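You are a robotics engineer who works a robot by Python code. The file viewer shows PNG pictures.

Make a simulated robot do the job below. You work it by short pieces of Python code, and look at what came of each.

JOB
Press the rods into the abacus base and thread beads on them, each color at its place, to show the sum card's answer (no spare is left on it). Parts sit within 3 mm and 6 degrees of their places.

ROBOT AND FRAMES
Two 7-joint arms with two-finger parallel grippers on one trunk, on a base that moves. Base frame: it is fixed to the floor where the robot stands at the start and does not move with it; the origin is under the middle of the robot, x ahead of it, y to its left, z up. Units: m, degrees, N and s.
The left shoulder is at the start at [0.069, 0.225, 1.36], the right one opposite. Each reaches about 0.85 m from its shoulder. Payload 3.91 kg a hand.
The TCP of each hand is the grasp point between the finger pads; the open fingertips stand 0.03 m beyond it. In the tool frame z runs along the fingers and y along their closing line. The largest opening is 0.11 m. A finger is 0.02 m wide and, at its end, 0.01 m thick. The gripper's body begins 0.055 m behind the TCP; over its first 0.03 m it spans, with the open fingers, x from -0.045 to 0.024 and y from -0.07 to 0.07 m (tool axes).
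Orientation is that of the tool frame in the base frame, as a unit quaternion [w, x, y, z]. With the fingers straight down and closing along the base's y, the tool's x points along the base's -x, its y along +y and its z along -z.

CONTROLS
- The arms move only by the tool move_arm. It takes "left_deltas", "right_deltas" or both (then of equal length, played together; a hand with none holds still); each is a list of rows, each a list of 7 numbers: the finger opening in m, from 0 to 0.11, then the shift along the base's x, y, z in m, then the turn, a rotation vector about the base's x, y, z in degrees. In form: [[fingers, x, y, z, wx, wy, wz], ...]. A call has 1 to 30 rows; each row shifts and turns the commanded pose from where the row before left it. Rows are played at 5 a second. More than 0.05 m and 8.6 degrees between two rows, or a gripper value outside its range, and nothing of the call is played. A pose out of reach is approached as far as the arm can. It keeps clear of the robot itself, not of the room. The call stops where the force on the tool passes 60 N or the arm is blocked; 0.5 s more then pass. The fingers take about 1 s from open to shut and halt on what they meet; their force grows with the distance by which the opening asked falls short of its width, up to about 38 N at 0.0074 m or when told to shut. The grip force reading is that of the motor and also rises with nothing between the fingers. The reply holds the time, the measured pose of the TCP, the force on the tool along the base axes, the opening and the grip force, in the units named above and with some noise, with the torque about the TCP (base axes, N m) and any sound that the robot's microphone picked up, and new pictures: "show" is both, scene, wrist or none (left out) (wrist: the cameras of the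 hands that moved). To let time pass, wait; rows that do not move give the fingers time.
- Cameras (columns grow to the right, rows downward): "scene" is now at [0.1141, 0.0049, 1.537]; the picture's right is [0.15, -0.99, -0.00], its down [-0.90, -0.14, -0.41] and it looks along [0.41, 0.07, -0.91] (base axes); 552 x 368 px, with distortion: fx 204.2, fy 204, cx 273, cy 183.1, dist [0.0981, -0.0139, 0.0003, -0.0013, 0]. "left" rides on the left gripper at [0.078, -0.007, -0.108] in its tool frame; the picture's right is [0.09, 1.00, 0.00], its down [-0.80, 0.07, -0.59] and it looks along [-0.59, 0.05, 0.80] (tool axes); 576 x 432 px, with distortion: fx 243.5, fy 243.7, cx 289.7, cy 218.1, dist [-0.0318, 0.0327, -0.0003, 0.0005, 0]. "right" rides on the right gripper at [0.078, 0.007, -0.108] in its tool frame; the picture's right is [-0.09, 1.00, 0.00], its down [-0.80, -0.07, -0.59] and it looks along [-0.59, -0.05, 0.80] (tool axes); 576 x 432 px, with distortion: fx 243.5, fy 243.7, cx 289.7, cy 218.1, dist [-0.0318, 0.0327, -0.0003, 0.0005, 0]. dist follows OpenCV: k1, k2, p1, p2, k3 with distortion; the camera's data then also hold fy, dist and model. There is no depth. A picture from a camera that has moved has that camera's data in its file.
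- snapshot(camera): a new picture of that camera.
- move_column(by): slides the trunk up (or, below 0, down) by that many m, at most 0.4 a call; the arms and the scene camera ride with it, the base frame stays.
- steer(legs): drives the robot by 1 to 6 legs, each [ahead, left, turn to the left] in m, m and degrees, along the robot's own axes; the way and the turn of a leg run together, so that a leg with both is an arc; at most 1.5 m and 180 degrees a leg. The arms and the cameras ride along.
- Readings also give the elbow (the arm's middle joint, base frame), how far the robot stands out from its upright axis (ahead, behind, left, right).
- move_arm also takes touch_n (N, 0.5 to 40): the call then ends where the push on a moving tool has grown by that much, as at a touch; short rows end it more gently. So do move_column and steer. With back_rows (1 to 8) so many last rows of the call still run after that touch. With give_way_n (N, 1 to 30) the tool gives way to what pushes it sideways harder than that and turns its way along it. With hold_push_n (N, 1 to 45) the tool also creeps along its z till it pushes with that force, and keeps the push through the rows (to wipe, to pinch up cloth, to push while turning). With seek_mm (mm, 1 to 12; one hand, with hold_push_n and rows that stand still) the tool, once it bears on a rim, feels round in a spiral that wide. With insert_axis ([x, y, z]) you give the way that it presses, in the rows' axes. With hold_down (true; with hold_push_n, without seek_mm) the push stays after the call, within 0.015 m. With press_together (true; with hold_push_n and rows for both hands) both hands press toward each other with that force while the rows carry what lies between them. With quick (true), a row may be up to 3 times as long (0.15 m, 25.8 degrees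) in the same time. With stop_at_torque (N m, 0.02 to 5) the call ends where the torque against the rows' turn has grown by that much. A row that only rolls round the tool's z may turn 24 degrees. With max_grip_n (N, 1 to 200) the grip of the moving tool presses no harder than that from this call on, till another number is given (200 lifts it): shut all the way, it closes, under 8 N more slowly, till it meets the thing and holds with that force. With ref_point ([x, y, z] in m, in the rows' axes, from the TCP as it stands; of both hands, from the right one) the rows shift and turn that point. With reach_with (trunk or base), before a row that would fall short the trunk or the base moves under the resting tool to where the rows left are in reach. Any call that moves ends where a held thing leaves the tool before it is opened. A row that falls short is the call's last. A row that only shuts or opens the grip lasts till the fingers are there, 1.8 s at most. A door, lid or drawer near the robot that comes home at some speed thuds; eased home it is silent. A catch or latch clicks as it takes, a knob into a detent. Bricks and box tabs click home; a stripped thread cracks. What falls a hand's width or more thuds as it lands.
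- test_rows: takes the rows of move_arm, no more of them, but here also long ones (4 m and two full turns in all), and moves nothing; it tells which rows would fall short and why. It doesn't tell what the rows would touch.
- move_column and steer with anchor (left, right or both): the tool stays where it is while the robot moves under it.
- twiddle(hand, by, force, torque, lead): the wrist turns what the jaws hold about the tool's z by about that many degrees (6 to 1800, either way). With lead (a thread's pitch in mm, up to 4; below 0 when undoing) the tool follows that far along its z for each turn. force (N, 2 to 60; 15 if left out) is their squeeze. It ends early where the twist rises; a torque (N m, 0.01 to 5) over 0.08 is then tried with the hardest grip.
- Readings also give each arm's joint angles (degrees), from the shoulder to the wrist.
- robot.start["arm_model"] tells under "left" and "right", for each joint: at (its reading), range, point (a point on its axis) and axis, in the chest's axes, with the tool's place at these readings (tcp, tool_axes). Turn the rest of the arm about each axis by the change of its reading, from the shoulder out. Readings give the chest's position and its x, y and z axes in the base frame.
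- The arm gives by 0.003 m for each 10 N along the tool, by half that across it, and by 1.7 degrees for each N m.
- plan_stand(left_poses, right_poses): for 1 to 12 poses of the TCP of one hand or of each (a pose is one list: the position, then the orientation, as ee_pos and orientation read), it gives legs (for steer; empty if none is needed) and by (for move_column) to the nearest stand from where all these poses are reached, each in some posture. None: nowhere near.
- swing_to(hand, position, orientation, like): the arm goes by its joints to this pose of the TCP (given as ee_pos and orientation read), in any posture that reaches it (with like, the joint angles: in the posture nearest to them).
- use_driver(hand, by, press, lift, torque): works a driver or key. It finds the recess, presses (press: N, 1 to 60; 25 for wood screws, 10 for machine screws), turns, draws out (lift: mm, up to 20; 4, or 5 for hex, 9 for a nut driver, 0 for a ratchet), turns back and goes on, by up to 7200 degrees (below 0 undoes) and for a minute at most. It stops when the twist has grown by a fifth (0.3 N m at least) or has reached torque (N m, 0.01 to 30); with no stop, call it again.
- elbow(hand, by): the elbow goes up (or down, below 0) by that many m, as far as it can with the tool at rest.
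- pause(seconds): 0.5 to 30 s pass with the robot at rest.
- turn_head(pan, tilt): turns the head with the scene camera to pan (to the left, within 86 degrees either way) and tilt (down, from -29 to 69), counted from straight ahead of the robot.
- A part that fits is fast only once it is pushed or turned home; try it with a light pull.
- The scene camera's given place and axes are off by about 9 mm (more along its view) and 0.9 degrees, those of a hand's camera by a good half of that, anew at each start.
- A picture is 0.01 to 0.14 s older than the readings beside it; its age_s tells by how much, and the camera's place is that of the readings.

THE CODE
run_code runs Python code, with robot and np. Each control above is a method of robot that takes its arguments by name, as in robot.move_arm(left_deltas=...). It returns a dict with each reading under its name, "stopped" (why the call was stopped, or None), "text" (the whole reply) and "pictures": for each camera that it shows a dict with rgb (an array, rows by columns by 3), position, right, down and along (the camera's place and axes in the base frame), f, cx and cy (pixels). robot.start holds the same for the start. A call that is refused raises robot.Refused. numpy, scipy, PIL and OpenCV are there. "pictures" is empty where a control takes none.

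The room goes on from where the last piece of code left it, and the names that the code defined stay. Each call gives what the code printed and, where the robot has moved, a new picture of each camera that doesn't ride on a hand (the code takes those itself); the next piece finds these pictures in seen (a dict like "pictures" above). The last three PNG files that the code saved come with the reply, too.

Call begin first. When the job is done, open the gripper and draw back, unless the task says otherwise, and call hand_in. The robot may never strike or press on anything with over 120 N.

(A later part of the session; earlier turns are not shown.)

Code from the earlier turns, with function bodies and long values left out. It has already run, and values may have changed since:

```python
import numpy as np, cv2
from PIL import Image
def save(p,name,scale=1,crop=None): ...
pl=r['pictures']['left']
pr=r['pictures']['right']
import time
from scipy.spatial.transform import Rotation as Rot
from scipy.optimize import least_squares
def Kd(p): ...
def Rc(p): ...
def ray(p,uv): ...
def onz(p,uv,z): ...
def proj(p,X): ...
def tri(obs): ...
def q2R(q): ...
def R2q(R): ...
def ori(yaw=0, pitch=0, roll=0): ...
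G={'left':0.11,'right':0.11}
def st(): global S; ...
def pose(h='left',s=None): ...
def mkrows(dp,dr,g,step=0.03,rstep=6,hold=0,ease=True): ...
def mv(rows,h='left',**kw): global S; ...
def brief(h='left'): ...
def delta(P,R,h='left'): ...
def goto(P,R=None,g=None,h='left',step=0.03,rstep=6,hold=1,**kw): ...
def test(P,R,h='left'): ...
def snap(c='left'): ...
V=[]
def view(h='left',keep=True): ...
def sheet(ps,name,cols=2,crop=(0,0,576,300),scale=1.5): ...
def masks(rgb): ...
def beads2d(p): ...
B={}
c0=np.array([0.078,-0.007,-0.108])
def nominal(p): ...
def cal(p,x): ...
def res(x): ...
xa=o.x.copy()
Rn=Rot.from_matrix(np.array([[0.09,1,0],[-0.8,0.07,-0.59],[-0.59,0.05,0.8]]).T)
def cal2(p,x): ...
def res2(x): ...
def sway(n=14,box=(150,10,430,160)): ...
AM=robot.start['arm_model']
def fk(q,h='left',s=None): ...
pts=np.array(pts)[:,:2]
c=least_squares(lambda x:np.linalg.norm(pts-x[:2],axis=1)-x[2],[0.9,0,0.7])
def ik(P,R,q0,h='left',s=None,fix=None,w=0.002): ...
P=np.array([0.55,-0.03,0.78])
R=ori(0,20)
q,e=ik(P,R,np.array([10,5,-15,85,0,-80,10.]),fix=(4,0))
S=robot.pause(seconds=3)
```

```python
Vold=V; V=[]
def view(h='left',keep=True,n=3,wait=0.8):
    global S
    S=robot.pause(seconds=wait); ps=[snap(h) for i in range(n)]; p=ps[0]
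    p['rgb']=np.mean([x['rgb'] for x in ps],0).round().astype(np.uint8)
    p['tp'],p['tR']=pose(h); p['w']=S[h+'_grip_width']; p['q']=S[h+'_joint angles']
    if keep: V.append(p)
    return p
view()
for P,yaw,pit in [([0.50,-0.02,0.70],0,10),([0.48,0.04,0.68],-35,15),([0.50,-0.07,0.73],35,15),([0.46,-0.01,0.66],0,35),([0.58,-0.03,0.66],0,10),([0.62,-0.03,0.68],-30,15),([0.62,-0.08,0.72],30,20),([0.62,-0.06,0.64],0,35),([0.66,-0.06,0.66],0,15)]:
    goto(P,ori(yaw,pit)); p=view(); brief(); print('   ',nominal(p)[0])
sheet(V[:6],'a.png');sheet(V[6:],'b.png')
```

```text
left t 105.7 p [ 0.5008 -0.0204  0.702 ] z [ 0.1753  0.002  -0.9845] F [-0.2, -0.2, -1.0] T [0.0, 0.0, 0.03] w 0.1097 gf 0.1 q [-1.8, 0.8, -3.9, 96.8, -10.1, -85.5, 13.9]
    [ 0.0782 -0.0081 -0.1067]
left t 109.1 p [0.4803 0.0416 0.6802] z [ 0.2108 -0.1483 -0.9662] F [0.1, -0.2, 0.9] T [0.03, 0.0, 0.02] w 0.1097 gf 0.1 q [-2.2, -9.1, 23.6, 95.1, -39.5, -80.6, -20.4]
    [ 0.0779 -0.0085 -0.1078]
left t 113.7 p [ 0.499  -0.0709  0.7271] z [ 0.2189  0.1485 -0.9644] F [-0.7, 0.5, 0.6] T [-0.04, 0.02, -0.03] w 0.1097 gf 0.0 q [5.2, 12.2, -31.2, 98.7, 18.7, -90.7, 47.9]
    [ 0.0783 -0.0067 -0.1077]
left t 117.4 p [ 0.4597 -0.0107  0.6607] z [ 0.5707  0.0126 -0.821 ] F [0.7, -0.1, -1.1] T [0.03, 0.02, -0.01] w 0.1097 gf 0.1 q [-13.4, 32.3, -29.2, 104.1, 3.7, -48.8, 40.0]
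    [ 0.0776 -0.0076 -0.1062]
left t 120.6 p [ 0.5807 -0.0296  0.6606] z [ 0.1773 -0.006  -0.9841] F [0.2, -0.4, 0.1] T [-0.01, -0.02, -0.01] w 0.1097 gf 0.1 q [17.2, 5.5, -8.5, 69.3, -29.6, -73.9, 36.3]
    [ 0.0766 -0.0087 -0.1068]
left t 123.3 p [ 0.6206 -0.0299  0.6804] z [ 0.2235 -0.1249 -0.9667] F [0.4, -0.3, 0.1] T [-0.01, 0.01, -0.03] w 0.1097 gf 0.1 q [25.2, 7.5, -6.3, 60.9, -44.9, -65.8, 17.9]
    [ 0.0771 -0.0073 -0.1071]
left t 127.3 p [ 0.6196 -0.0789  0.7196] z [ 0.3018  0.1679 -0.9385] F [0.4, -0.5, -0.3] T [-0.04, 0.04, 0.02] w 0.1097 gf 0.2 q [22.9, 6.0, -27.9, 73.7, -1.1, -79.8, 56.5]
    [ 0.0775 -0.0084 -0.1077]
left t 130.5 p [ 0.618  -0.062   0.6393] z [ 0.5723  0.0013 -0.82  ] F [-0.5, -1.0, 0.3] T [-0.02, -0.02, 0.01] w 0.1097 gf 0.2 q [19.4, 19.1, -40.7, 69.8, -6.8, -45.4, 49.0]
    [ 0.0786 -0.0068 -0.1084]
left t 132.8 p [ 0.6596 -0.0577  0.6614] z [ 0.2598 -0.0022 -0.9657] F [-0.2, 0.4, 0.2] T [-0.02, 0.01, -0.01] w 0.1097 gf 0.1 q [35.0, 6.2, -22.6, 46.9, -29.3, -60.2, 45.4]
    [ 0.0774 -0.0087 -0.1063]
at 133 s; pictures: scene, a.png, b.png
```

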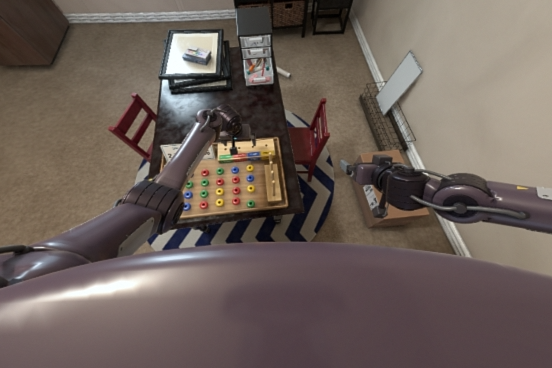

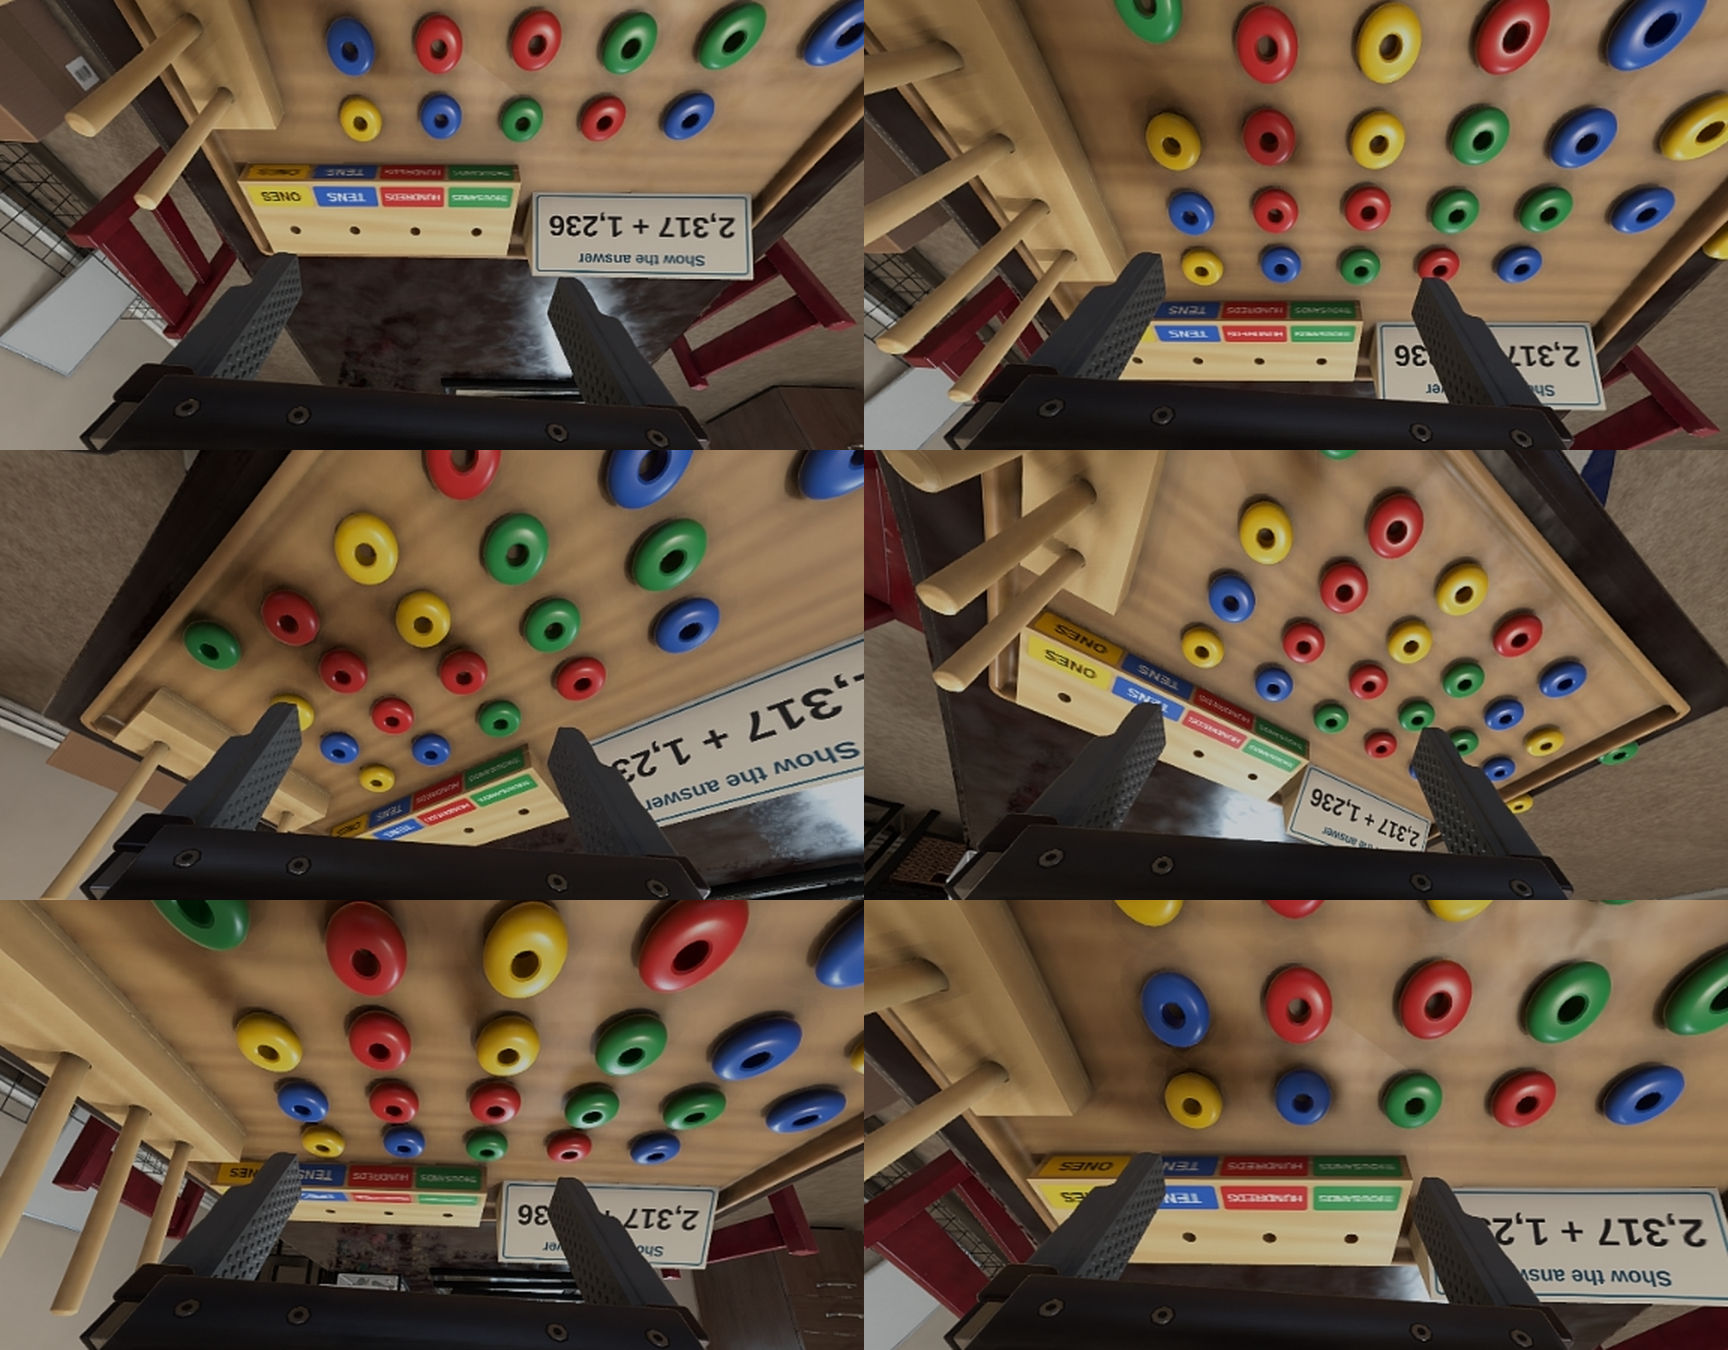

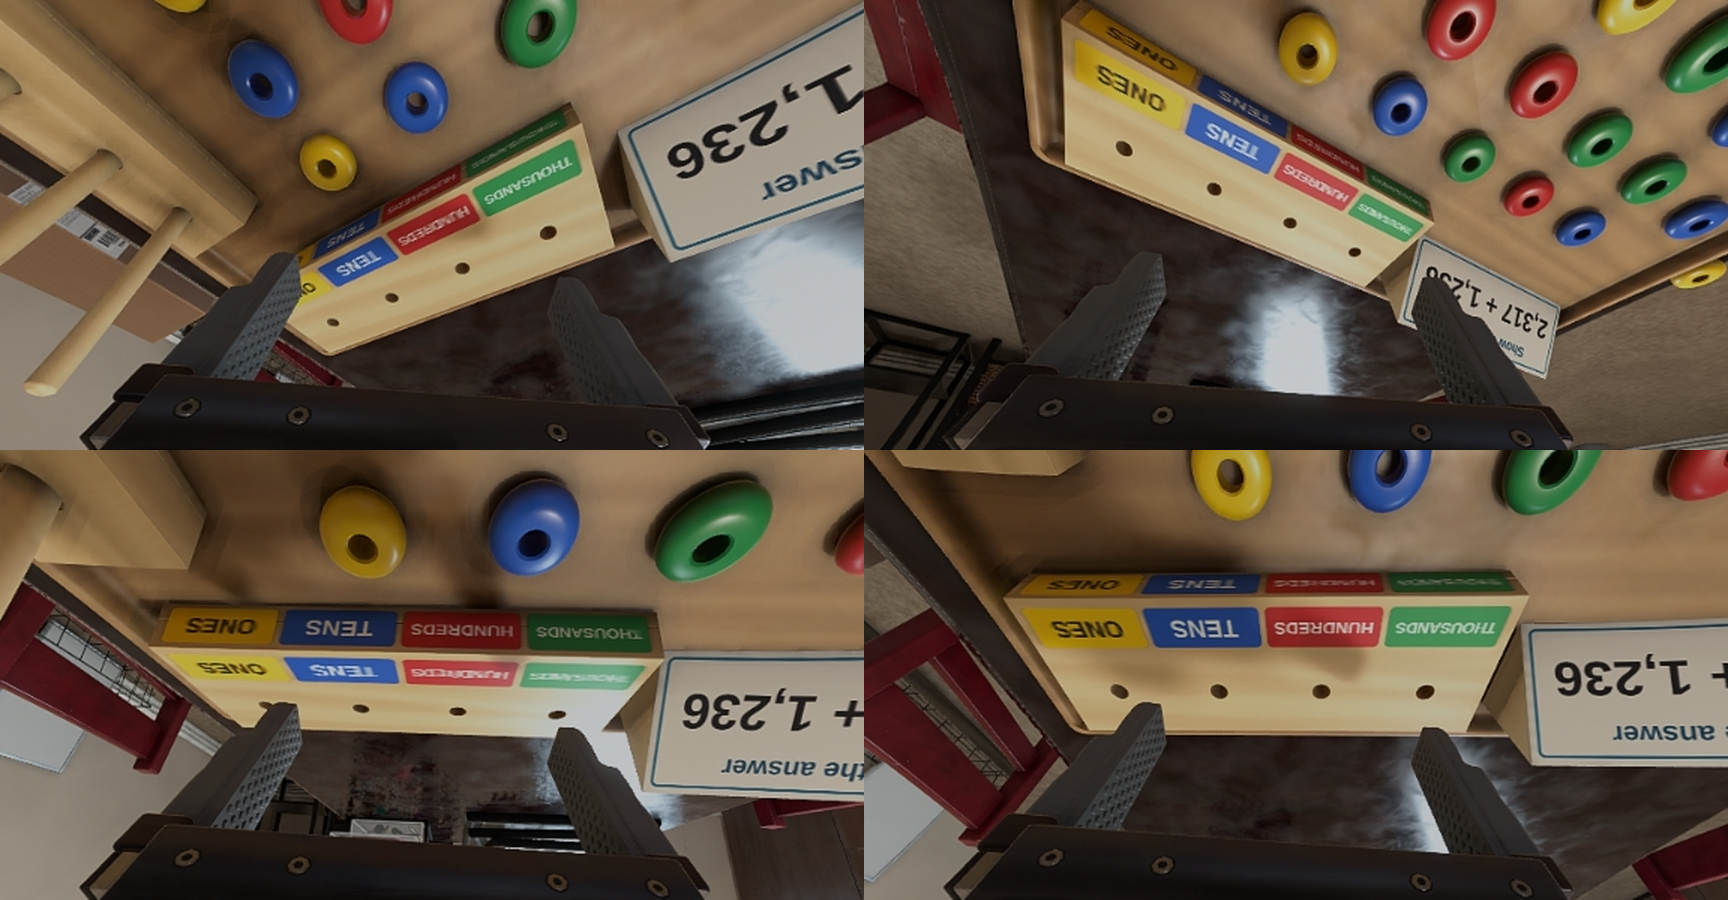

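```python
UP=3
def scores(rgb):
    f=cv2.resize(rgb.astype(np.float32),None,fx=UP,fy=UP,interpolation=cv2.INTER_CUBIC); f=cv2.GaussianBlur(f,(0,0),1.2)
    r,g,b=f[...,0],f[...,1],f[...,2]; s=r+g+b+1
    return {'r':((r-g)/s>0.25)&(g<1.45*b+8)&(r>40),'g':((g-r)/s>0.05)&(g>b*1.05)&(g>20),'b':((b-r)/s>0.06)&(b>g*1.10)&(b>32),'y':((g-b)/s>0.225)&(r>g)&(r<1.55*g)&(r>55)}
def beads2d(p,tol=0.04):
    out=[]
    for c,m in scores(p['rgb']).items():
        m=cv2.morphologyEx(m.astype(np.uint8),cv2.MORPH_OPEN,np.ones((3,3),np.uint8))
        cs,_=cv2.findContours(m,cv2.RETR_EXTERNAL,cv2.CHAIN_APPROX_NONE)
        for k in cs:
            if len(k)<120: continue
            k2=k[:,0]
            if k2.min()<2 or k2[:,0].max()>576*UP-3: continue
            hull=cv2.convexHull(k)
            if len(hull)<8: continue
            e=cv2.fitEllipse(hull); A=cv2.contourArea(hull)
            if abs(A/(np.pi/4*e[1][0]*e[1][1])-1)>tol or e[1][0]/e[1][1]<0.4 or A<1500: continue
            out.append((c,(np.array(e[0])+.5)/UP-.5,e,(hull[:,0]+.5)/UP-.5))
    return out
ANG=np.radians(np.arange(0,360,30)); DIRS=np.c_[np.cos(ANG),np.sin(ANG)]
def undist(p,uv):
    K,d=Kd(p); return cv2.undistortPointsIter(np.array(uv,float).reshape(-1,1,2),K,d,None,K,(3,50,1e-9)).reshape(-1,2)
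def support(p,hull): return (undist(p,hull)@DIRS.T).max(0)
def bead_res(p,X,sup,shape,ax=np.array([0,0,1.])):
    # tangent planes through the camera: residual in px
    Rm,a,b=shape; K,_=Kd(p); L=np.c_[DIRS,-sup]@K; nn=np.linalg.norm(L,axis=1); N=(L/nn[:,None])@Rc(p).T
    nz=N@ax; nr=np.sqrt(1-nz**2); h=Rm*nr+np.sqrt((a*nr)**2+(b*nz)**2)
    d=(X-p['position']); return (N@d+h)*nn/(d@p['along'])
def hole2d(p,uv,rad=9):
    g=p['rgb'].astype(np.float32).mean(2); u,v=int(round(uv[0])),int(round(uv[1]))
    if min(u,v)<rad or u>575-rad: return None
    w=cv2.resize(g[v-rad:v+rad+1,u-rad:u+rad+1],None,fx=6,fy=6,interpolation=cv2.INTER_CUBIC)
    bg=np.median(w); lo=w.min()
    if bg-lo<50: return None
    m=(w<(bg+lo)/2+5).astype(np.uint8); n,lab,stt,cen=cv2.connectedComponentsWithStats(m)
    if n!=2: return None
    x,y,ww,hh,A=stt[1]
    if x==0 or y==0 or x+ww==w.shape[1] or y+hh==w.shape[0]: return None
    k=cv2.findContours(m,cv2.RETR_EXTERNAL,cv2.CHAIN_APPROX_NONE)[0][0][:,0]
    return (cen[1]+.5)/6-.5+[u-rad,v-rad],(k+.5)/6-.5+[u-rad,v-rad]
for i,p in enumerate([V[0],V[1],Vold[0],Vold[3]]):
    for c,uv,e,k in beads2d(p):
        X=onz(cal(p,xa),uv,0.546)
        if X[0]<0.62 and abs(X[1])<0.35 and min(np.linalg.norm(B[n]-X) for n in B)>0.025: n=c+str(sum(n[0]==c for n in B)); B[n]=X; print(n,X)
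H=[tri([(cal(V[9],xa),((a-864)/1.5,(b-450)/1.5)),(cal(V[7],xa),((c-864)/1.5,d/1.5)),(cal(V[6],xa),(e/1.5,f/1.5))])[0] for a,b,c,d,e,f in [(1425,692,1354,252,548,233),(1321,692,1290,223,462,268),(1219,692,1214,189,391,298),(1120,692,1124,148,333,322)]]
print(np.array(H))
def collect(V,xa):
    ob=[];oh=[]
    for i,p in enumerate(V):
        q=cal(p,xa)
        for c,uv,e,k in beads2d(p):
            X=onz(q,uv,0.546); n=min((n for n in B if n[0]==c),key=lambda n:np.linalg.norm(B[n]-X))
            if np.linalg.norm(B[n]-X)<0.012: ob.append((i,n,support(p,k)))
        for j,X in enumerate(H):
            uv=proj(q,X)[0]
            if 0<uv[1]<250 and 0<uv[0]<575:
                h=hole2d(p,uv)
                if h is not None: oh.append((i,j,h[0],h[1]))
    return ob,oh
ob,oh=collect(V,xa); names=sorted({n for _,n,_ in ob}); print(len(ob),len(oh),names)
def campose(p,x,dv=None):
    # mean of the given camera place and the one from the TCP reading
    q=dict(p); Rg=Rot.from_matrix(Rc(p)); pos=(p['position']+p['tp']+p['tR'].apply(c0))/2
    R=Rg*Rot.from_rotvec(0.5*(Rg.inv()*p['tR']*Rn).as_rotvec())
    pos=pos+p['tR'].apply(x[:3]); R=R*Rot.from_rotvec(x[3:6])
    if dv is not None: pos=pos+dv[:3]; R=Rot.from_rotvec(dv[3:])*R
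    q['position']=pos; q['right'],q['down'],q['along']=R.as_matrix().T; return q
Rn=Rot.concatenate([nominal(p)[1] for p in V]).mean()
nv=len(V);nb=len(names)
def unpack(x): return x[:6],x[6:10],x[10:10+6*nv].reshape(-1,6),x[10+6*nv:22+6*nv].reshape(4,3),x[22+6*nv:].reshape(-1,3)
def res3(x):
    xc,sh,dv,Hh,P=unpack(x); Q=[campose(p,xc,dv[i]) for i,p in enumerate(V)]
    r=[(bead_res(Q[i],P[names.index(n)],s,sh[:3])+sh[3]*100)/0.5 for i,n,s in ob]+[(proj(Q[i],Hh[j])[0]-uv)/0.15 for i,j,uv,k in oh]
    r+=[(dv/np.r_[[0.0005]*3,[0.0015]*3]).ravel(),xc/np.r_[[0.004]*3,[0.008]*3],(P[:,2]-P[:,2].mean())/0.0004,(Hh[:,2]-Hh[:,2].mean())/0.0002,[(sh[1]-sh[2])/0.004]]
    return np.concatenate(r)
x0=np.r_[np.zeros(6),0.01,0.008,0.008,0,np.zeros(6*nv),np.ravel(H),np.ravel([B[n] for n in names])]
t0=time.time(); o3=least_squares(res3,x0,loss='soft_l1',x_scale=0.001,max_nfev=15); print(time.time()-t0,np.std(o3.fun))
xc,sh,dv,Hh,P=unpack(o3.x); print(xc[:3],np.degrees(xc[3:]),sh); print(dv*1000); print(Hh)
print('sd',np.sqrt(np.diag(np.linalg.inv(o3.jac.T@o3.jac)))[:10]*1000)
for n,X in zip(names,P): print(n,X)
for i,j,uv,k in oh:
    if i>=6: q=campose(V[i],xc,dv[i]); W=np.array([onz(q,u,Hh[j,2]) for u in k[::4]]); print(i,j,2*np.linalg.norm(W-W.mean(0),axis=1).mean())
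```

```text
y1 [ 0.5974 -0.0927  0.546 ]
y2 [0.4826 0.0274 0.546 ]
y3 [0.4339 0.0212 0.546 ]
y4 [0.4604 0.2226 0.546 ]
g4 [ 0.4287 -0.1048  0.546 ]
[[ 0.687   0.0207  0.567 ]
 [ 0.6932 -0.0414  0.5675]
 [ 0.6996 -0.1032  0.5681]
 [ 0.707  -0.1648  0.5669]]
91 26 ['b0', 'b1', 'b2', 'b3', 'b4', 'b5', 'g0', 'g1', 'g2', 'g3', 'g4', 'r0', 'r1', 'r2', 'r3', 'r4', 'r5', 'y0', 'y1', 'y2', 'y3']
39.809930086135864 0.9225643162558451
[0.0008 0.0005 0.0005] [ 0.0415  0.0485 -0.083 ] [ 0.0093  0.0074  0.0069 -0.0002]
[[ 0.175  -0.2217 -0.2042 -0.1904 -0.0647  0.1495]
 [ 0.3819  0.3186 -0.4449 -0.0006  0.1103  0.5423]
 [ 1.4597 -0.8011 -0.285  -0.0684 -0.391  -0.1418]
 [-0.4323 -0.8817  0.1686 -0.3056  0.035  -0.248 ]
 [ 0.6806  0.2349  0.3658 -0.2358 -0.2136  0.2807]
 [ 0.2564  0.1066  0.1147 -0.2246 -0.2076  0.6409]
 [-0.0852 -0.3113 -0.2017  0.0598  0.3074  0.3239]
 [-1.4332 -1.0878  0.0718 -0.367   0.4561 -0.4762]
 [-0.9302  0.6611 -0.1876  0.144   0.2844  0.2831]
 [-0.1788  0.187   0.1659  0.0832  0.018   0.0434]]
[[ 0.687   0.0168  0.5681]
 [ 0.6931 -0.0446  0.5682]
 [ 0.6993 -0.1058  0.5682]
 [ 0.7058 -0.1668  0.5681]]
sd [1.1202 1.069  2.0817 1.5972 2.7207 2.1938 2.7094 2.719  1.0848 0.7994]
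b0 [ 0.5898 -0.0296  0.5474]
b1 [0.5697 0.1652 0.5479]
b2 [ 0.5496 -0.0982  0.5474]
b3 [0.5162 0.2261 0.5479]
b4 [0.474  0.1534 0.5478]
b5 [0.4231 0.1513 0.5479]
g0 [0.5853 0.0358 0.5476]
g1 [0.5291 0.094  0.5478]
g2 [0.5211 0.1583 0.5479]
g3 [0.4781 0.0894 0.5477]
g4 [ 0.4317 -0.1054  0.5475]
r0 [0.5773 0.0993 0.5474]
r1 [ 0.5414 -0.0366  0.5474]
r2 [0.533  0.03   0.5473]
r3 [ 0.4907 -0.0428  0.5473]
r4 [ 0.4445 -0.0451  0.5475]
r5 [0.4289 0.0821 0.5478]
y0 [ 0.4991 -0.1042  0.5467]
y1 [ 0.5985 -0.0955  0.5469]
y2 [0.4859 0.0256 0.5475]
y3 [0.4379 0.0198 0.5473]
6 0 0.010264100241837137
6 1 0.010169163822507992
6 2 0.009780002667084313
6 3 0.009450472431472649
7 0 0.00996872724419179
7 1 0.010041836076152472
7 2 0.009975608806461086
7 3 0.010009534754780825
8 1 0.009904913557690673
8 2 0.009760848327972194
9 0 0.010193428571130219
9 1 0.010199276505734172
9 2 0.009992052587192433
at 133 s; pictures: none, as the robot has not moved
```

```python
K0,D0=Kd(V[0])
def basepose(p):
    q=campose(p,np.zeros(6)); return q['position'],Rot.from_matrix(Rc(q)),p['tR']
def BA(V,ob,oh,names,x0=None,extra=None):
    nv=len(V); bp=[basepose(p) for p in V]; PP=np.array([b[0] for b in bp]); RR=Rot.concatenate([b[1] for b in bp]); TR=Rot.concatenate([b[2] for b in bp])
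    vi=np.array([i for i,n,s in ob]); bi=np.array([names.index(n) for i,n,s in ob])
    L=np.array([np.c_[DIRS,-s]@K0 for i,n,s in ob]); nn=np.linalg.norm(L,axis=2); Nc=L/nn[...,None]
    hv=np.array([o[0] for o in oh]); hj=np.array([o[1] for o in oh]); huv=undist(V[0],[o[2] for o in oh])
    def unp(x): return x[:6],x[6:10],x[10:10+6*nv].reshape(-1,6),x[10+6*nv:22+6*nv].reshape(4,3),x[22+6*nv:].reshape(-1,3)
    def f(x):
        xc,sh,dv,Hh,P=unp(x/1000); pos=PP+TR.apply(xc[:3])+dv[:,:3]; M=(Rot.from_rotvec(dv[:,3:])*RR*Rot.from_rotvec(xc[3:])).as_matrix()
        N=np.einsum('kij,kaj->kai',M[vi],Nc); nz=N[...,2]; nr=np.sqrt(1-nz**2); h=sh[0]*nr+np.sqrt((sh[1]*nr)**2+(sh[2]*nz)**2)
        d=P[bi]-pos[vi]; dep=(d*M[vi][:,:,2]).sum(1)
        r1=(np.einsum('kai,ki->ka',N,d)+h)*nn/dep[:,None]+sh[3]*100
        Xc=np.einsum('kji,kj->ki',M[hv],Hh[hj]-pos[hv]); r2=(Xc@K0.T)[:,:2]/Xc[:,2:]-huv
        r=[r1.ravel()/0.5,r2.ravel()/0.15,(dv/np.r_[[0.0005]*3,[0.0012]*3]).ravel(),xc/np.r_[[0.004]*3,[0.008]*3],(P[:,2]-P[:,2].mean())/0.0003,(Hh[:,2]-Hh[:,2].mean())/0.0002,[(sh[1]-sh[2])/0.004]]
        if extra: r.append(extra(xc))
        return np.concatenate(r)
    o=least_squares(f,x0*1000,method='lm'); o=least_squares(f,o.x,loss='soft_l1',max_nfev=30)
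    print('rms',np.std(o.fun),'sd',np.sqrt(np.diag(np.linalg.inv(o.jac.T@o.jac)))[:10])
    return o.x/1000,unp(o.x/1000)
t0=time.time(); xs,(xc,sh,dv,Hh,P)=BA(V,ob,oh,names,o3.x); print(time.time()-t0)
print(xc[:3],np.degrees(xc[3:]),sh); print(dv*1000); print(Hh); print(P[:,2].mean())
save(V[0],'a.png',5,(80,150,260,290)); save(V[0],'b.png',5,(340,160,520,300))
```

```text
rms 0.8334163480690396 sd [0.8033 0.7799 1.364  1.3978 2.2228 1.8148 0.5972 0.6134 0.4109 0.7929]
2.820552110671997
[ 0.0011  0.0024 -0.0012] [ 0.0871  0.0891 -0.2652] [ 0.0144  0.0023  0.0045 -0.0009]
[[ 0.1896  0.0586  0.2887  0.3724 -0.3847 -0.2563]
 [-0.1378  0.2717 -0.2921  0.3501 -0.0821  0.4638]
 [-0.0159 -0.2809 -0.3524 -0.165   0.6689  1.2345]
 [ 0.1014 -0.5282  0.4656 -0.0598 -0.0583 -1.1307]
 [ 0.2996  0.2989  0.1869 -0.0833  0.0162  0.7394]
 [ 0.2295  0.2753 -0.043  -0.5354 -0.7578  0.5217]
 [-0.311  -0.0848 -0.5364  0.3482  0.5467 -1.0394]
 [-0.1716 -0.2825  0.0384 -0.1638  0.2416 -1.3833]
 [-0.3348  0.558  -0.0825  0.144   0.1214  1.276 ]
 [ 0.114  -0.2581  0.2535 -0.1041 -0.2895 -0.2824]]
[[ 0.6866  0.019   0.5691]
 [ 0.693  -0.0425  0.5692]
 [ 0.6994 -0.1038  0.5691]
 [ 0.7059 -0.1651  0.5692]]
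0.5471910670652415
at 133 s; pictures: a.png, b.png
```

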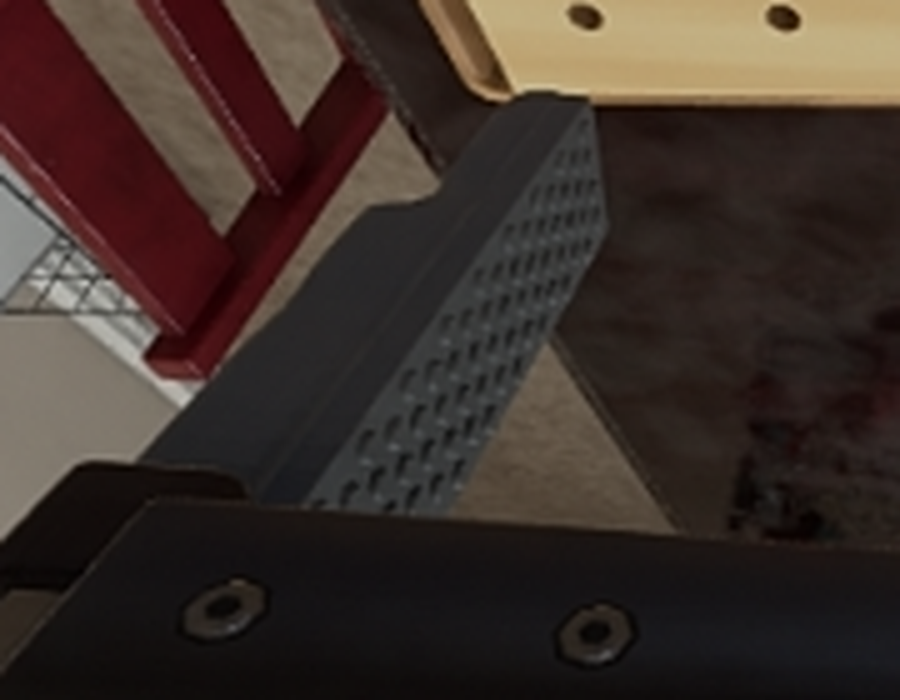

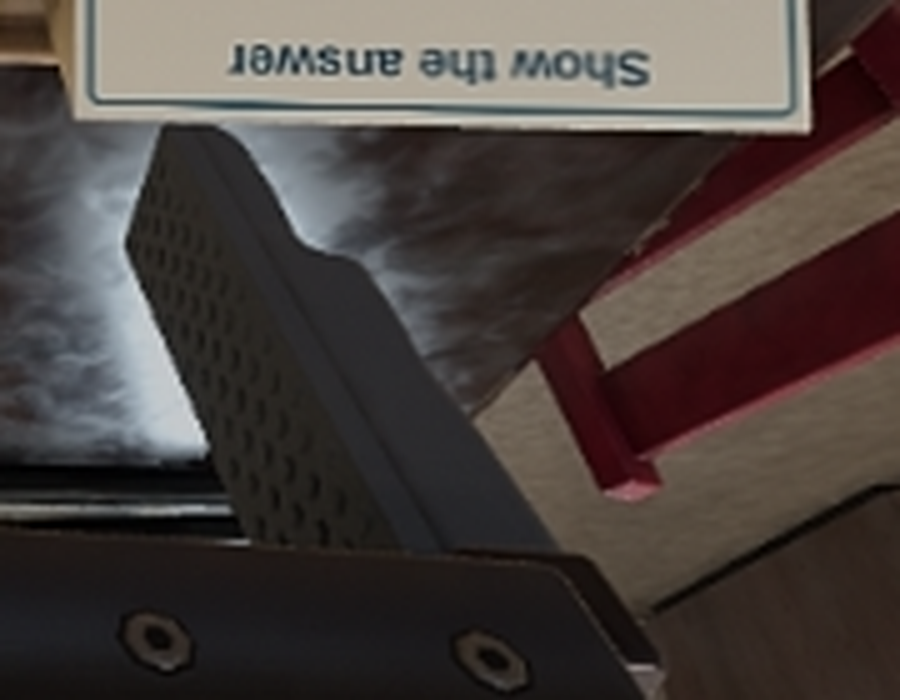

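```python
def toolcam(xc):
    M=(Rn*Rot.from_rotvec(xc[3:])).as_matrix(); q={k:V[0][k] for k in('f','fy','cx','cy','dist')}; q['position']=c0+xc[:3]; q['right'],q['down'],q['along']=M.T; return q
FP=np.array([[0.01,-0.05485,0.03],[-0.01,-0.05485,0.03],[0.01,0.05485,0.03],[-0.01,0.05485,0.03]]); FU=np.array([(197.3,169.5),(200.9,195.3),(372.5,184.5),(364.5,208.1)])
print(proj(toolcam(xc),FP)-FU)
T=toolcam(xc)
for X,u in zip(FP,FU):
    o_,v=ray(T,u); print(o_+v*(X[1]-o_[1])/v[1], onz(T,u,0.03))
xs2,(xc2,sh2,dv2,Hh2,P2)=BA(V,ob,oh,names,xs,extra=lambda xc:(proj(toolcam(xc),FP)-FU).ravel()/0.7)
print(xc2[:3],np.degrees(xc2[3:]),sh2); print(dv2*1000); print(Hh2); print(P2[:,2].mean());print(proj(toolcam(xc2),FP)-FU)
```

```text
[[ 1.7947 -1.5788]
 [ 1.9711  0.2519]
 [-0.221  -1.9337]
 [-0.6384  0.1552]]
[ 0.0105 -0.0549  0.0266] [ 0.0088 -0.0561  0.03  ]
[-0.0077 -0.0549  0.0265] [-0.0099 -0.0561  0.03  ]
[0.0093 0.0549 0.0287] [0.0086 0.0554 0.03  ]
[-0.0092  0.0549  0.0291] [-0.0098  0.0553  0.03  ]
rms 0.8377320942599357 sd [0.4889 0.4584 0.6753 1.3961 2.1182 1.7563 0.5938 0.61   0.4091 0.7921]
[0.001  0.0029 0.0004] [ 0.0851  0.0806 -0.2645] [ 0.0144  0.0023  0.0045 -0.0009]
[[ 0.1545  0.0467  0.1812  0.3059 -0.2811 -0.2792]
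 [ 0.0563  0.236  -0.278   0.355  -0.2832  0.3814]
 [-0.0077 -0.1963 -0.3056 -0.0764  0.594   1.2508]
 [ 0.4176 -0.5764  0.423  -0.1033 -0.28   -1.2879]
 [ 0.1237  0.233   0.1093 -0.1277  0.1713  0.6999]
 [ 0.3016  0.2383  0.0575 -0.5046 -0.9274  0.4886]
 [-0.5117  0.0476 -0.456   0.4827  0.5978 -1.0204]
 [-0.1375 -0.3981  0.0299 -0.2566  0.2162 -1.4347]
 [-0.8066  0.5496 -0.1214  0.1205  0.2321  1.3345]
 [ 0.0204 -0.2612  0.3235 -0.0923 -0.2278 -0.2775]]
[[ 0.6868  0.0193  0.5681]
 [ 0.6931 -0.0421  0.5681]
 [ 0.6995 -0.1033  0.5681]
 [ 0.7061 -0.1645  0.5682]]
0.5461788149219684
[[ 0.344  -0.7444]
 [ 0.6626  1.2535]
 [-0.1184 -1.0119]
 [-0.6104  1.221 ]]
at 133 s; pictures: none, as the robot has not moved
```

```python
XC=xc2.copy(); H=Hh2.copy(); SH=sh2.copy(); BP={n:X for n,X in zip(names,P2)}
def look(**kw): return campose(view(keep=False,**kw),XC)
goto([0.60,-0.06,0.78],ori(0,15))
RV=[]
for P_,yaw,pit in [([0.53,-0.14,0.77],-55,10),([0.47,-0.15,0.77],-15,15),([0.50,-0.23,0.77],35,10)]:
    goto(P_,ori(yaw,pit)); RV.append(look()); brief()
for p,n in zip(RV,'abc'): save(p,n+'.png',3,(50,0,530,280))
```

```text
left t 140.6 p [ 0.5329 -0.1382  0.7705] z [ 0.1038 -0.1373 -0.9851] F [-0.8, -0.5, 0.0] T [-0.02, -0.01, 0.05] w 0.1097 gf 0.1 q [9.5, -8.6, -14.1, 93.4, 8.9, -97.4, -48.7]
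left t 144.1 p [ 0.467  -0.1508  0.7722] z [ 0.2492 -0.067  -0.9661] F [-0.4, 1.2, -0.1] T [0.0, -0.03, 0.0] w 0.1097 gf 0.1 q [1.1, 5.4, -34.3, 108.1, 29.7, -92.2, -9.8]
left t 148.0 p [ 0.4996 -0.2302  0.771 ] z [ 0.1471  0.0966 -0.9844] F [-0.4, 0.6, 1.0] T [0.02, 0.02, -0.01] w 0.1097 gf 0.0 q [24.9, -1.7, -55.2, 82.9, 52.2, -102.8, 36.5]
at 148 s; pictures: scene, a.png, b.png, c.png
```

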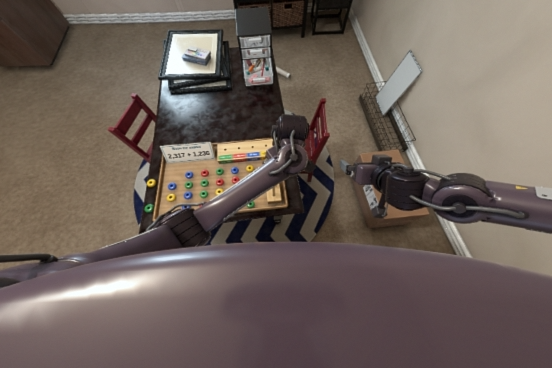

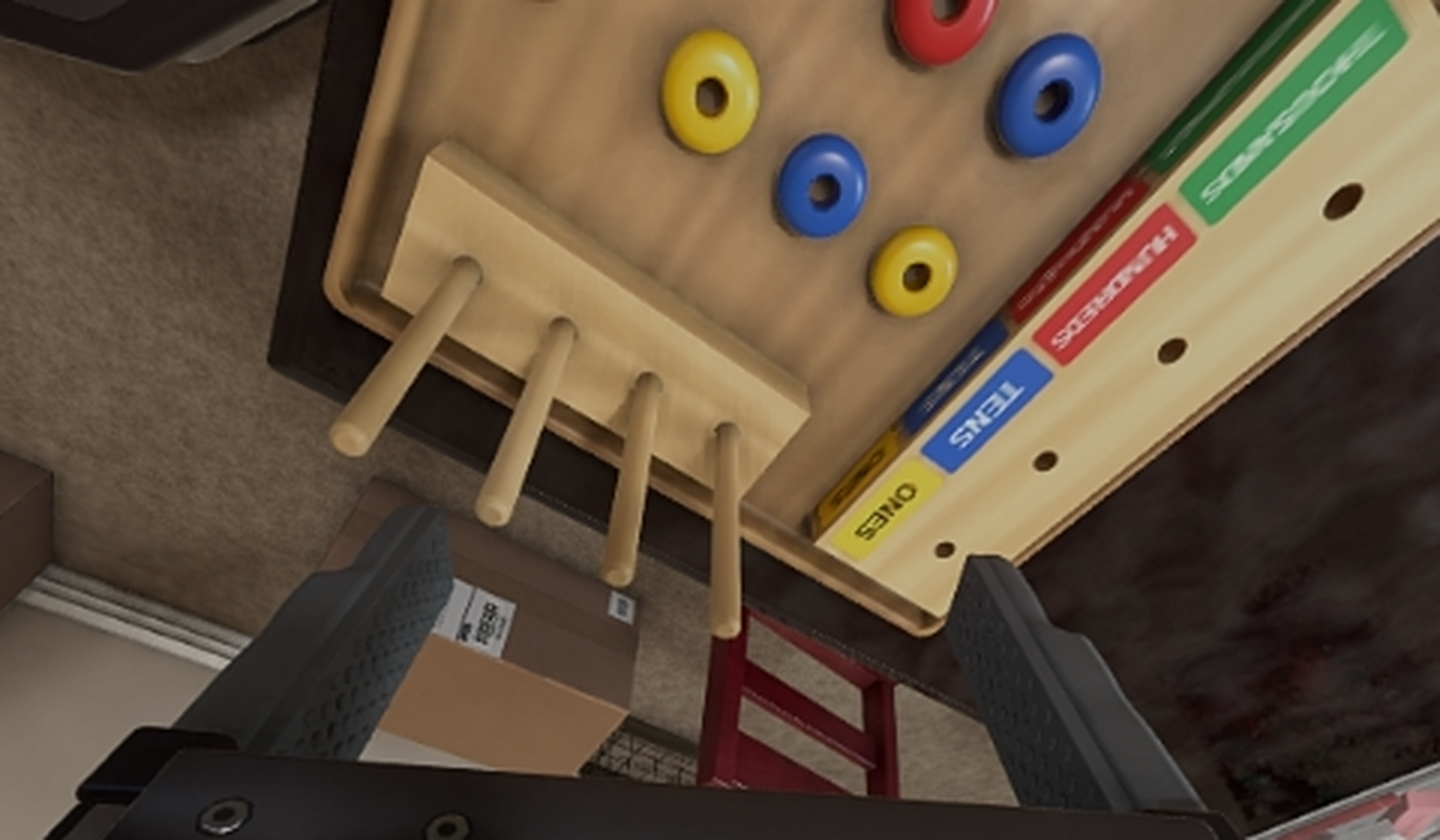

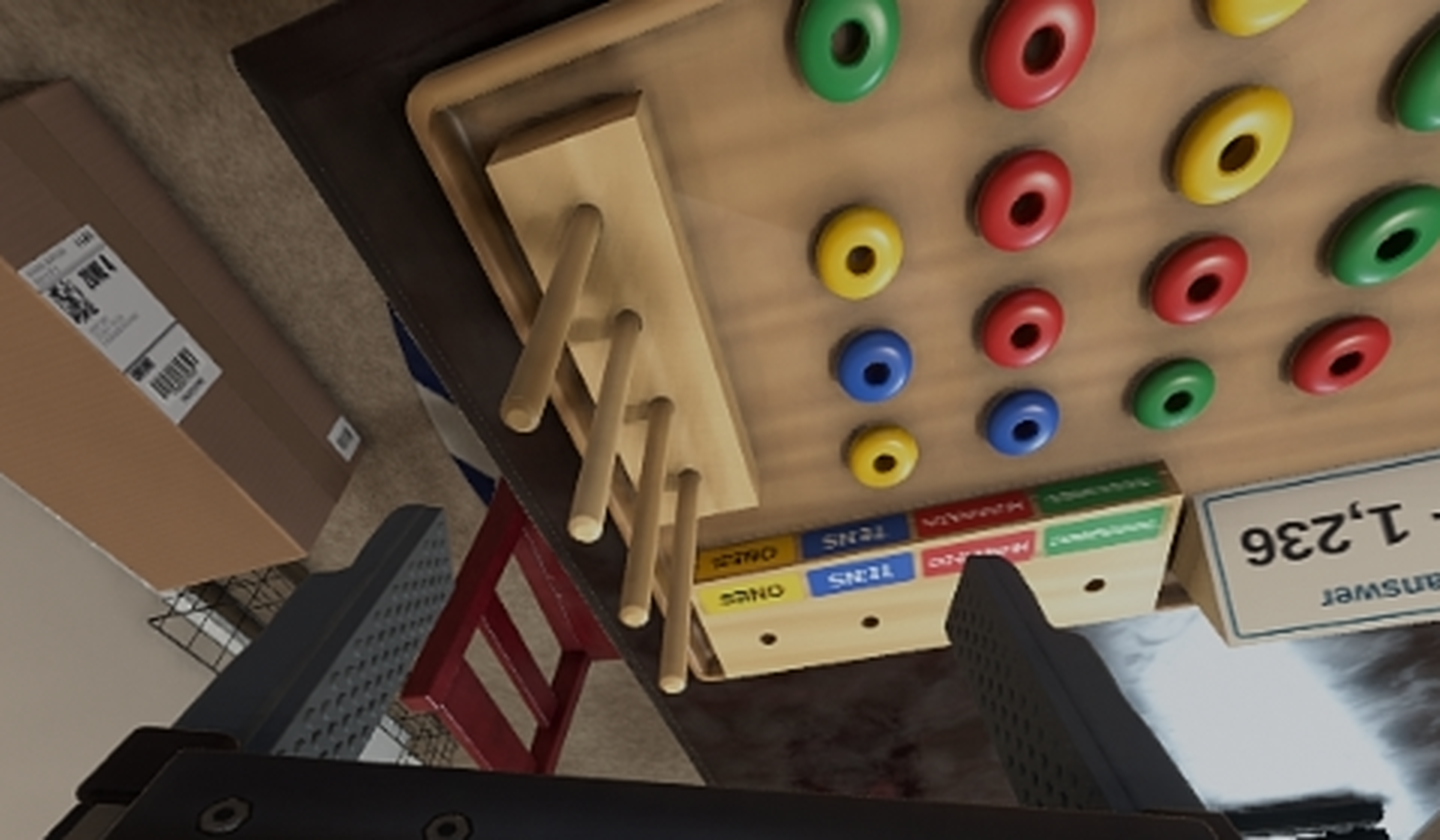

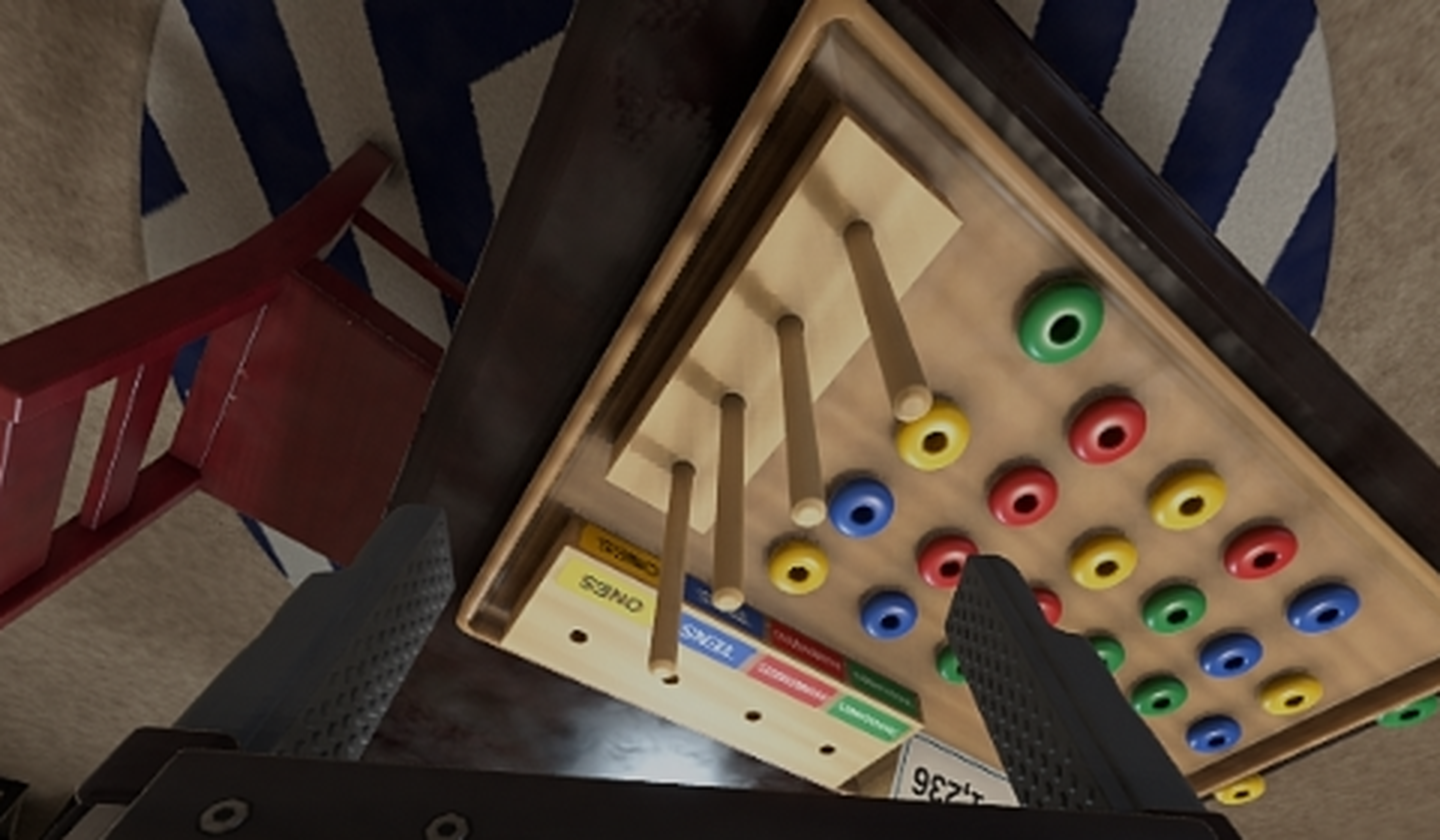

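```python
def pert(q,d):
    r=dict(q); r['position']=q['position']+d[:3]; r['right'],r['down'],r['along']=(Rot.from_rotvec(d[3:]).as_matrix()@Rc(q)).T; return r
def locate(q,holes=(0,1,2,3),verbose=True):
    ob=[];oh=[]
    for c,uv,e,k in beads2d(q):
        X=onz(q,uv,0.546); cand=[n for n in BP if n[0]==c]
        if not cand: continue
        n=min(cand,key=lambda n:np.linalg.norm(BP[n]-X))
        if np.linalg.norm(BP[n]-X)<0.008: ob.append((n,support(q,k)))
    for j in holes:
        uv=proj(q,H[j])[0]
        if 0<uv[1]<250 and 0<uv[0]<575:
            h=hole2d(q,uv)
            if h is not None: oh.append((j,h[0]))
    def f(d):
        r=pert(q,d/1000)
        return np.concatenate([(bead_res(r,BP[n],s,SH[:3])+SH[3]*100)/0.6 for n,s in ob]+[(proj(r,H[j])[0]-uv)/0.2 for j,uv in oh]+[d/np.r_[[0.6]*3,[1.2]*3]])
    o=least_squares(f,np.zeros(6),loss='soft_l1')
    if verbose: print('locate',len(ob),len(oh),o.x,round(np.std(o.fun),2))
    return pert(q,o.x/1000)
RL=[locate(p) for p in RV]
tops=[[(348,439),(493,510),(619,574),(726,629)],[(519,415),(586,528),(634,615),(674,685)],[(912,404),(808,512),(729,599),(662,668)]]
feet=[[(466,270),(563,331),(649,383),(726,432)],[(587,219),(628,323),(660,407),(688,478)],[(858,234),(790,325),(732,403),(683,470)]]
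cv_=lambda u:(np.array(u)/3+[50,0])-0.5
RT=[];RF=[]
for j in range(4):
    a=tri([(RL[i],cv_(tops[i][j])) for i in range(3)]); b=tri([(RL[i],cv_(feet[i][j])) for i in range(3)]); print(a,b); RT.append(a[0]);RF.append(b[0])
    d=a[0]-b[0]; print('  tilt',np.degrees(d[:2]/d[2]))
```

```text
locate 4 3 [ 0.5048  1.5345 -0.6681  0.8875 -0.0876 -0.4462] 0.59
locate 10 3 [ 0.437   1.2022 -0.3716  0.0817 -0.088  -0.6253] 0.68
locate 10 3 [ 0.6073  0.3176 -0.6658 -0.2038 -0.5327  0.7404] 0.55
(array([ 0.4618, -0.1997,  0.6923]), [array([0. , 0.7]), array([ 0.6, -0.1]), array([ 0.3, -0.5])]) (array([ 0.4614, -0.2003,  0.5678]), [array([0.2, 0.5]), array([ 0. , -0.5]), array([0.1, 0.2])])
  tilt [0.1886 0.2654]
(array([ 0.5016, -0.1955,  0.6915]), [array([0.4, 0.5]), array([ 0. , -0.1]), array([ 0.5, -0.4])]) (array([ 0.5014, -0.1961,  0.5676]), [array([-0. ,  0.2]), array([-0. , -0.4]), array([-0.1,  0.3])])
  tilt [0.108  0.2989]
(array([ 0.5411, -0.1912,  0.6918]), [array([-0.2, -0. ]), array([0.3, 0.2]), array([-0.1, -0.2])]) (array([ 0.541 , -0.1919,  0.5674]), [array([-0. ,  0.6]), array([ 0.4, -0.3]), array([ 0.1, -0.1])])
  tilt [0.0625 0.3367]
(array([ 0.5808, -0.1872,  0.6919]), [array([ 0.2, -0.1]), array([-0.3, -0.1]), array([0.1, 0.2])]) (array([ 0.5802, -0.1876,  0.5683]), [array([0. , 0.6]), array([ 0.3, -0.2]), array([ 0.2, -0.2])])
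  tilt [0.2842 0.1995]
at 148 s; pictures: none, as the robot has not moved
```

```python
RR_=ori(0,25)
def tcp_est(q): # TCP from a registered camera pose
    Rt=Rot.from_matrix(Rc(q))*(Rn*Rot.from_rotvec(XC[3:])).inv(); return q['position']-Rt.apply(c0+XC[:3]),Rt
def shift(d,g=None,dr=(0,0,0),step=0.02,hold=1,h='left',**kw): return mv(mkrows(np.array(d,float),np.array(dr,float),G[h] if g is None else g,step,hold=hold),h,**kw)
def overlay(q,pts,name,scale=3,crop=(100,0,480,280),col=(0,255,255)):
    im=cv2.resize(q['rgb'][crop[1]:crop[3],crop[0]:crop[2]],None,fx=scale,fy=scale,interpolation=cv2.INTER_CUBIC)
    if len(pts):
        for u in proj(q,pts):
            u=(u-crop[:2]+.5)*scale-.5
            if np.all(np.abs(u)<1e4): cv2.drawMarker(im,(int(round(u[0])),int(round(u[1]))),col,cv2.MARKER_CROSS,7,1)
    Image.fromarray(im).save(name)
tgt=np.r_[RT[0][:2],0.674]
goto(tgt+[0,0,0.08],RR_,g=0.04); brief()
goto(tgt+[0,0,0.035],RR_,step=0.015); goto(tgt,RR_,step=0.01,touch_n=4); brief()
q=locate(look()); print(tcp_est(q)[0]-tgt,q['tp']-tgt)
overlay(q,RT+RF,'a.png')
```

```text
left t 150.3 p [ 0.4612 -0.2008  0.7513] z [ 0.4198  0.0078 -0.9076] F [-0.5, 0.0, -0.3] T [-0.02, 0.01, 0.01] w 0.0398 gf 0.0 q [10.3, 12.7, -57.4, 103.1, 41.0, -82.8, 17.5]
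left t 154.1 p [ 0.4643 -0.1996  0.6763] z [ 0.4198  0.0028 -0.9076] F [0.2, -0.6, -0.1] T [0.01, 0.02, 0.02] w 0.0398 gf 0.0 q [3.0, 7.5, -50.1, 91.8, 32.0, -68.8, 19.5]
locate 8 1 [-0.0282  0.5083 -0.1036  0.0087  1.0492  0.5044] 0.92
[ 0.0027 -0.0003  0.0015] [0.0022 0.0002 0.0022]
at 155 s; pictures: scene, a.png
```

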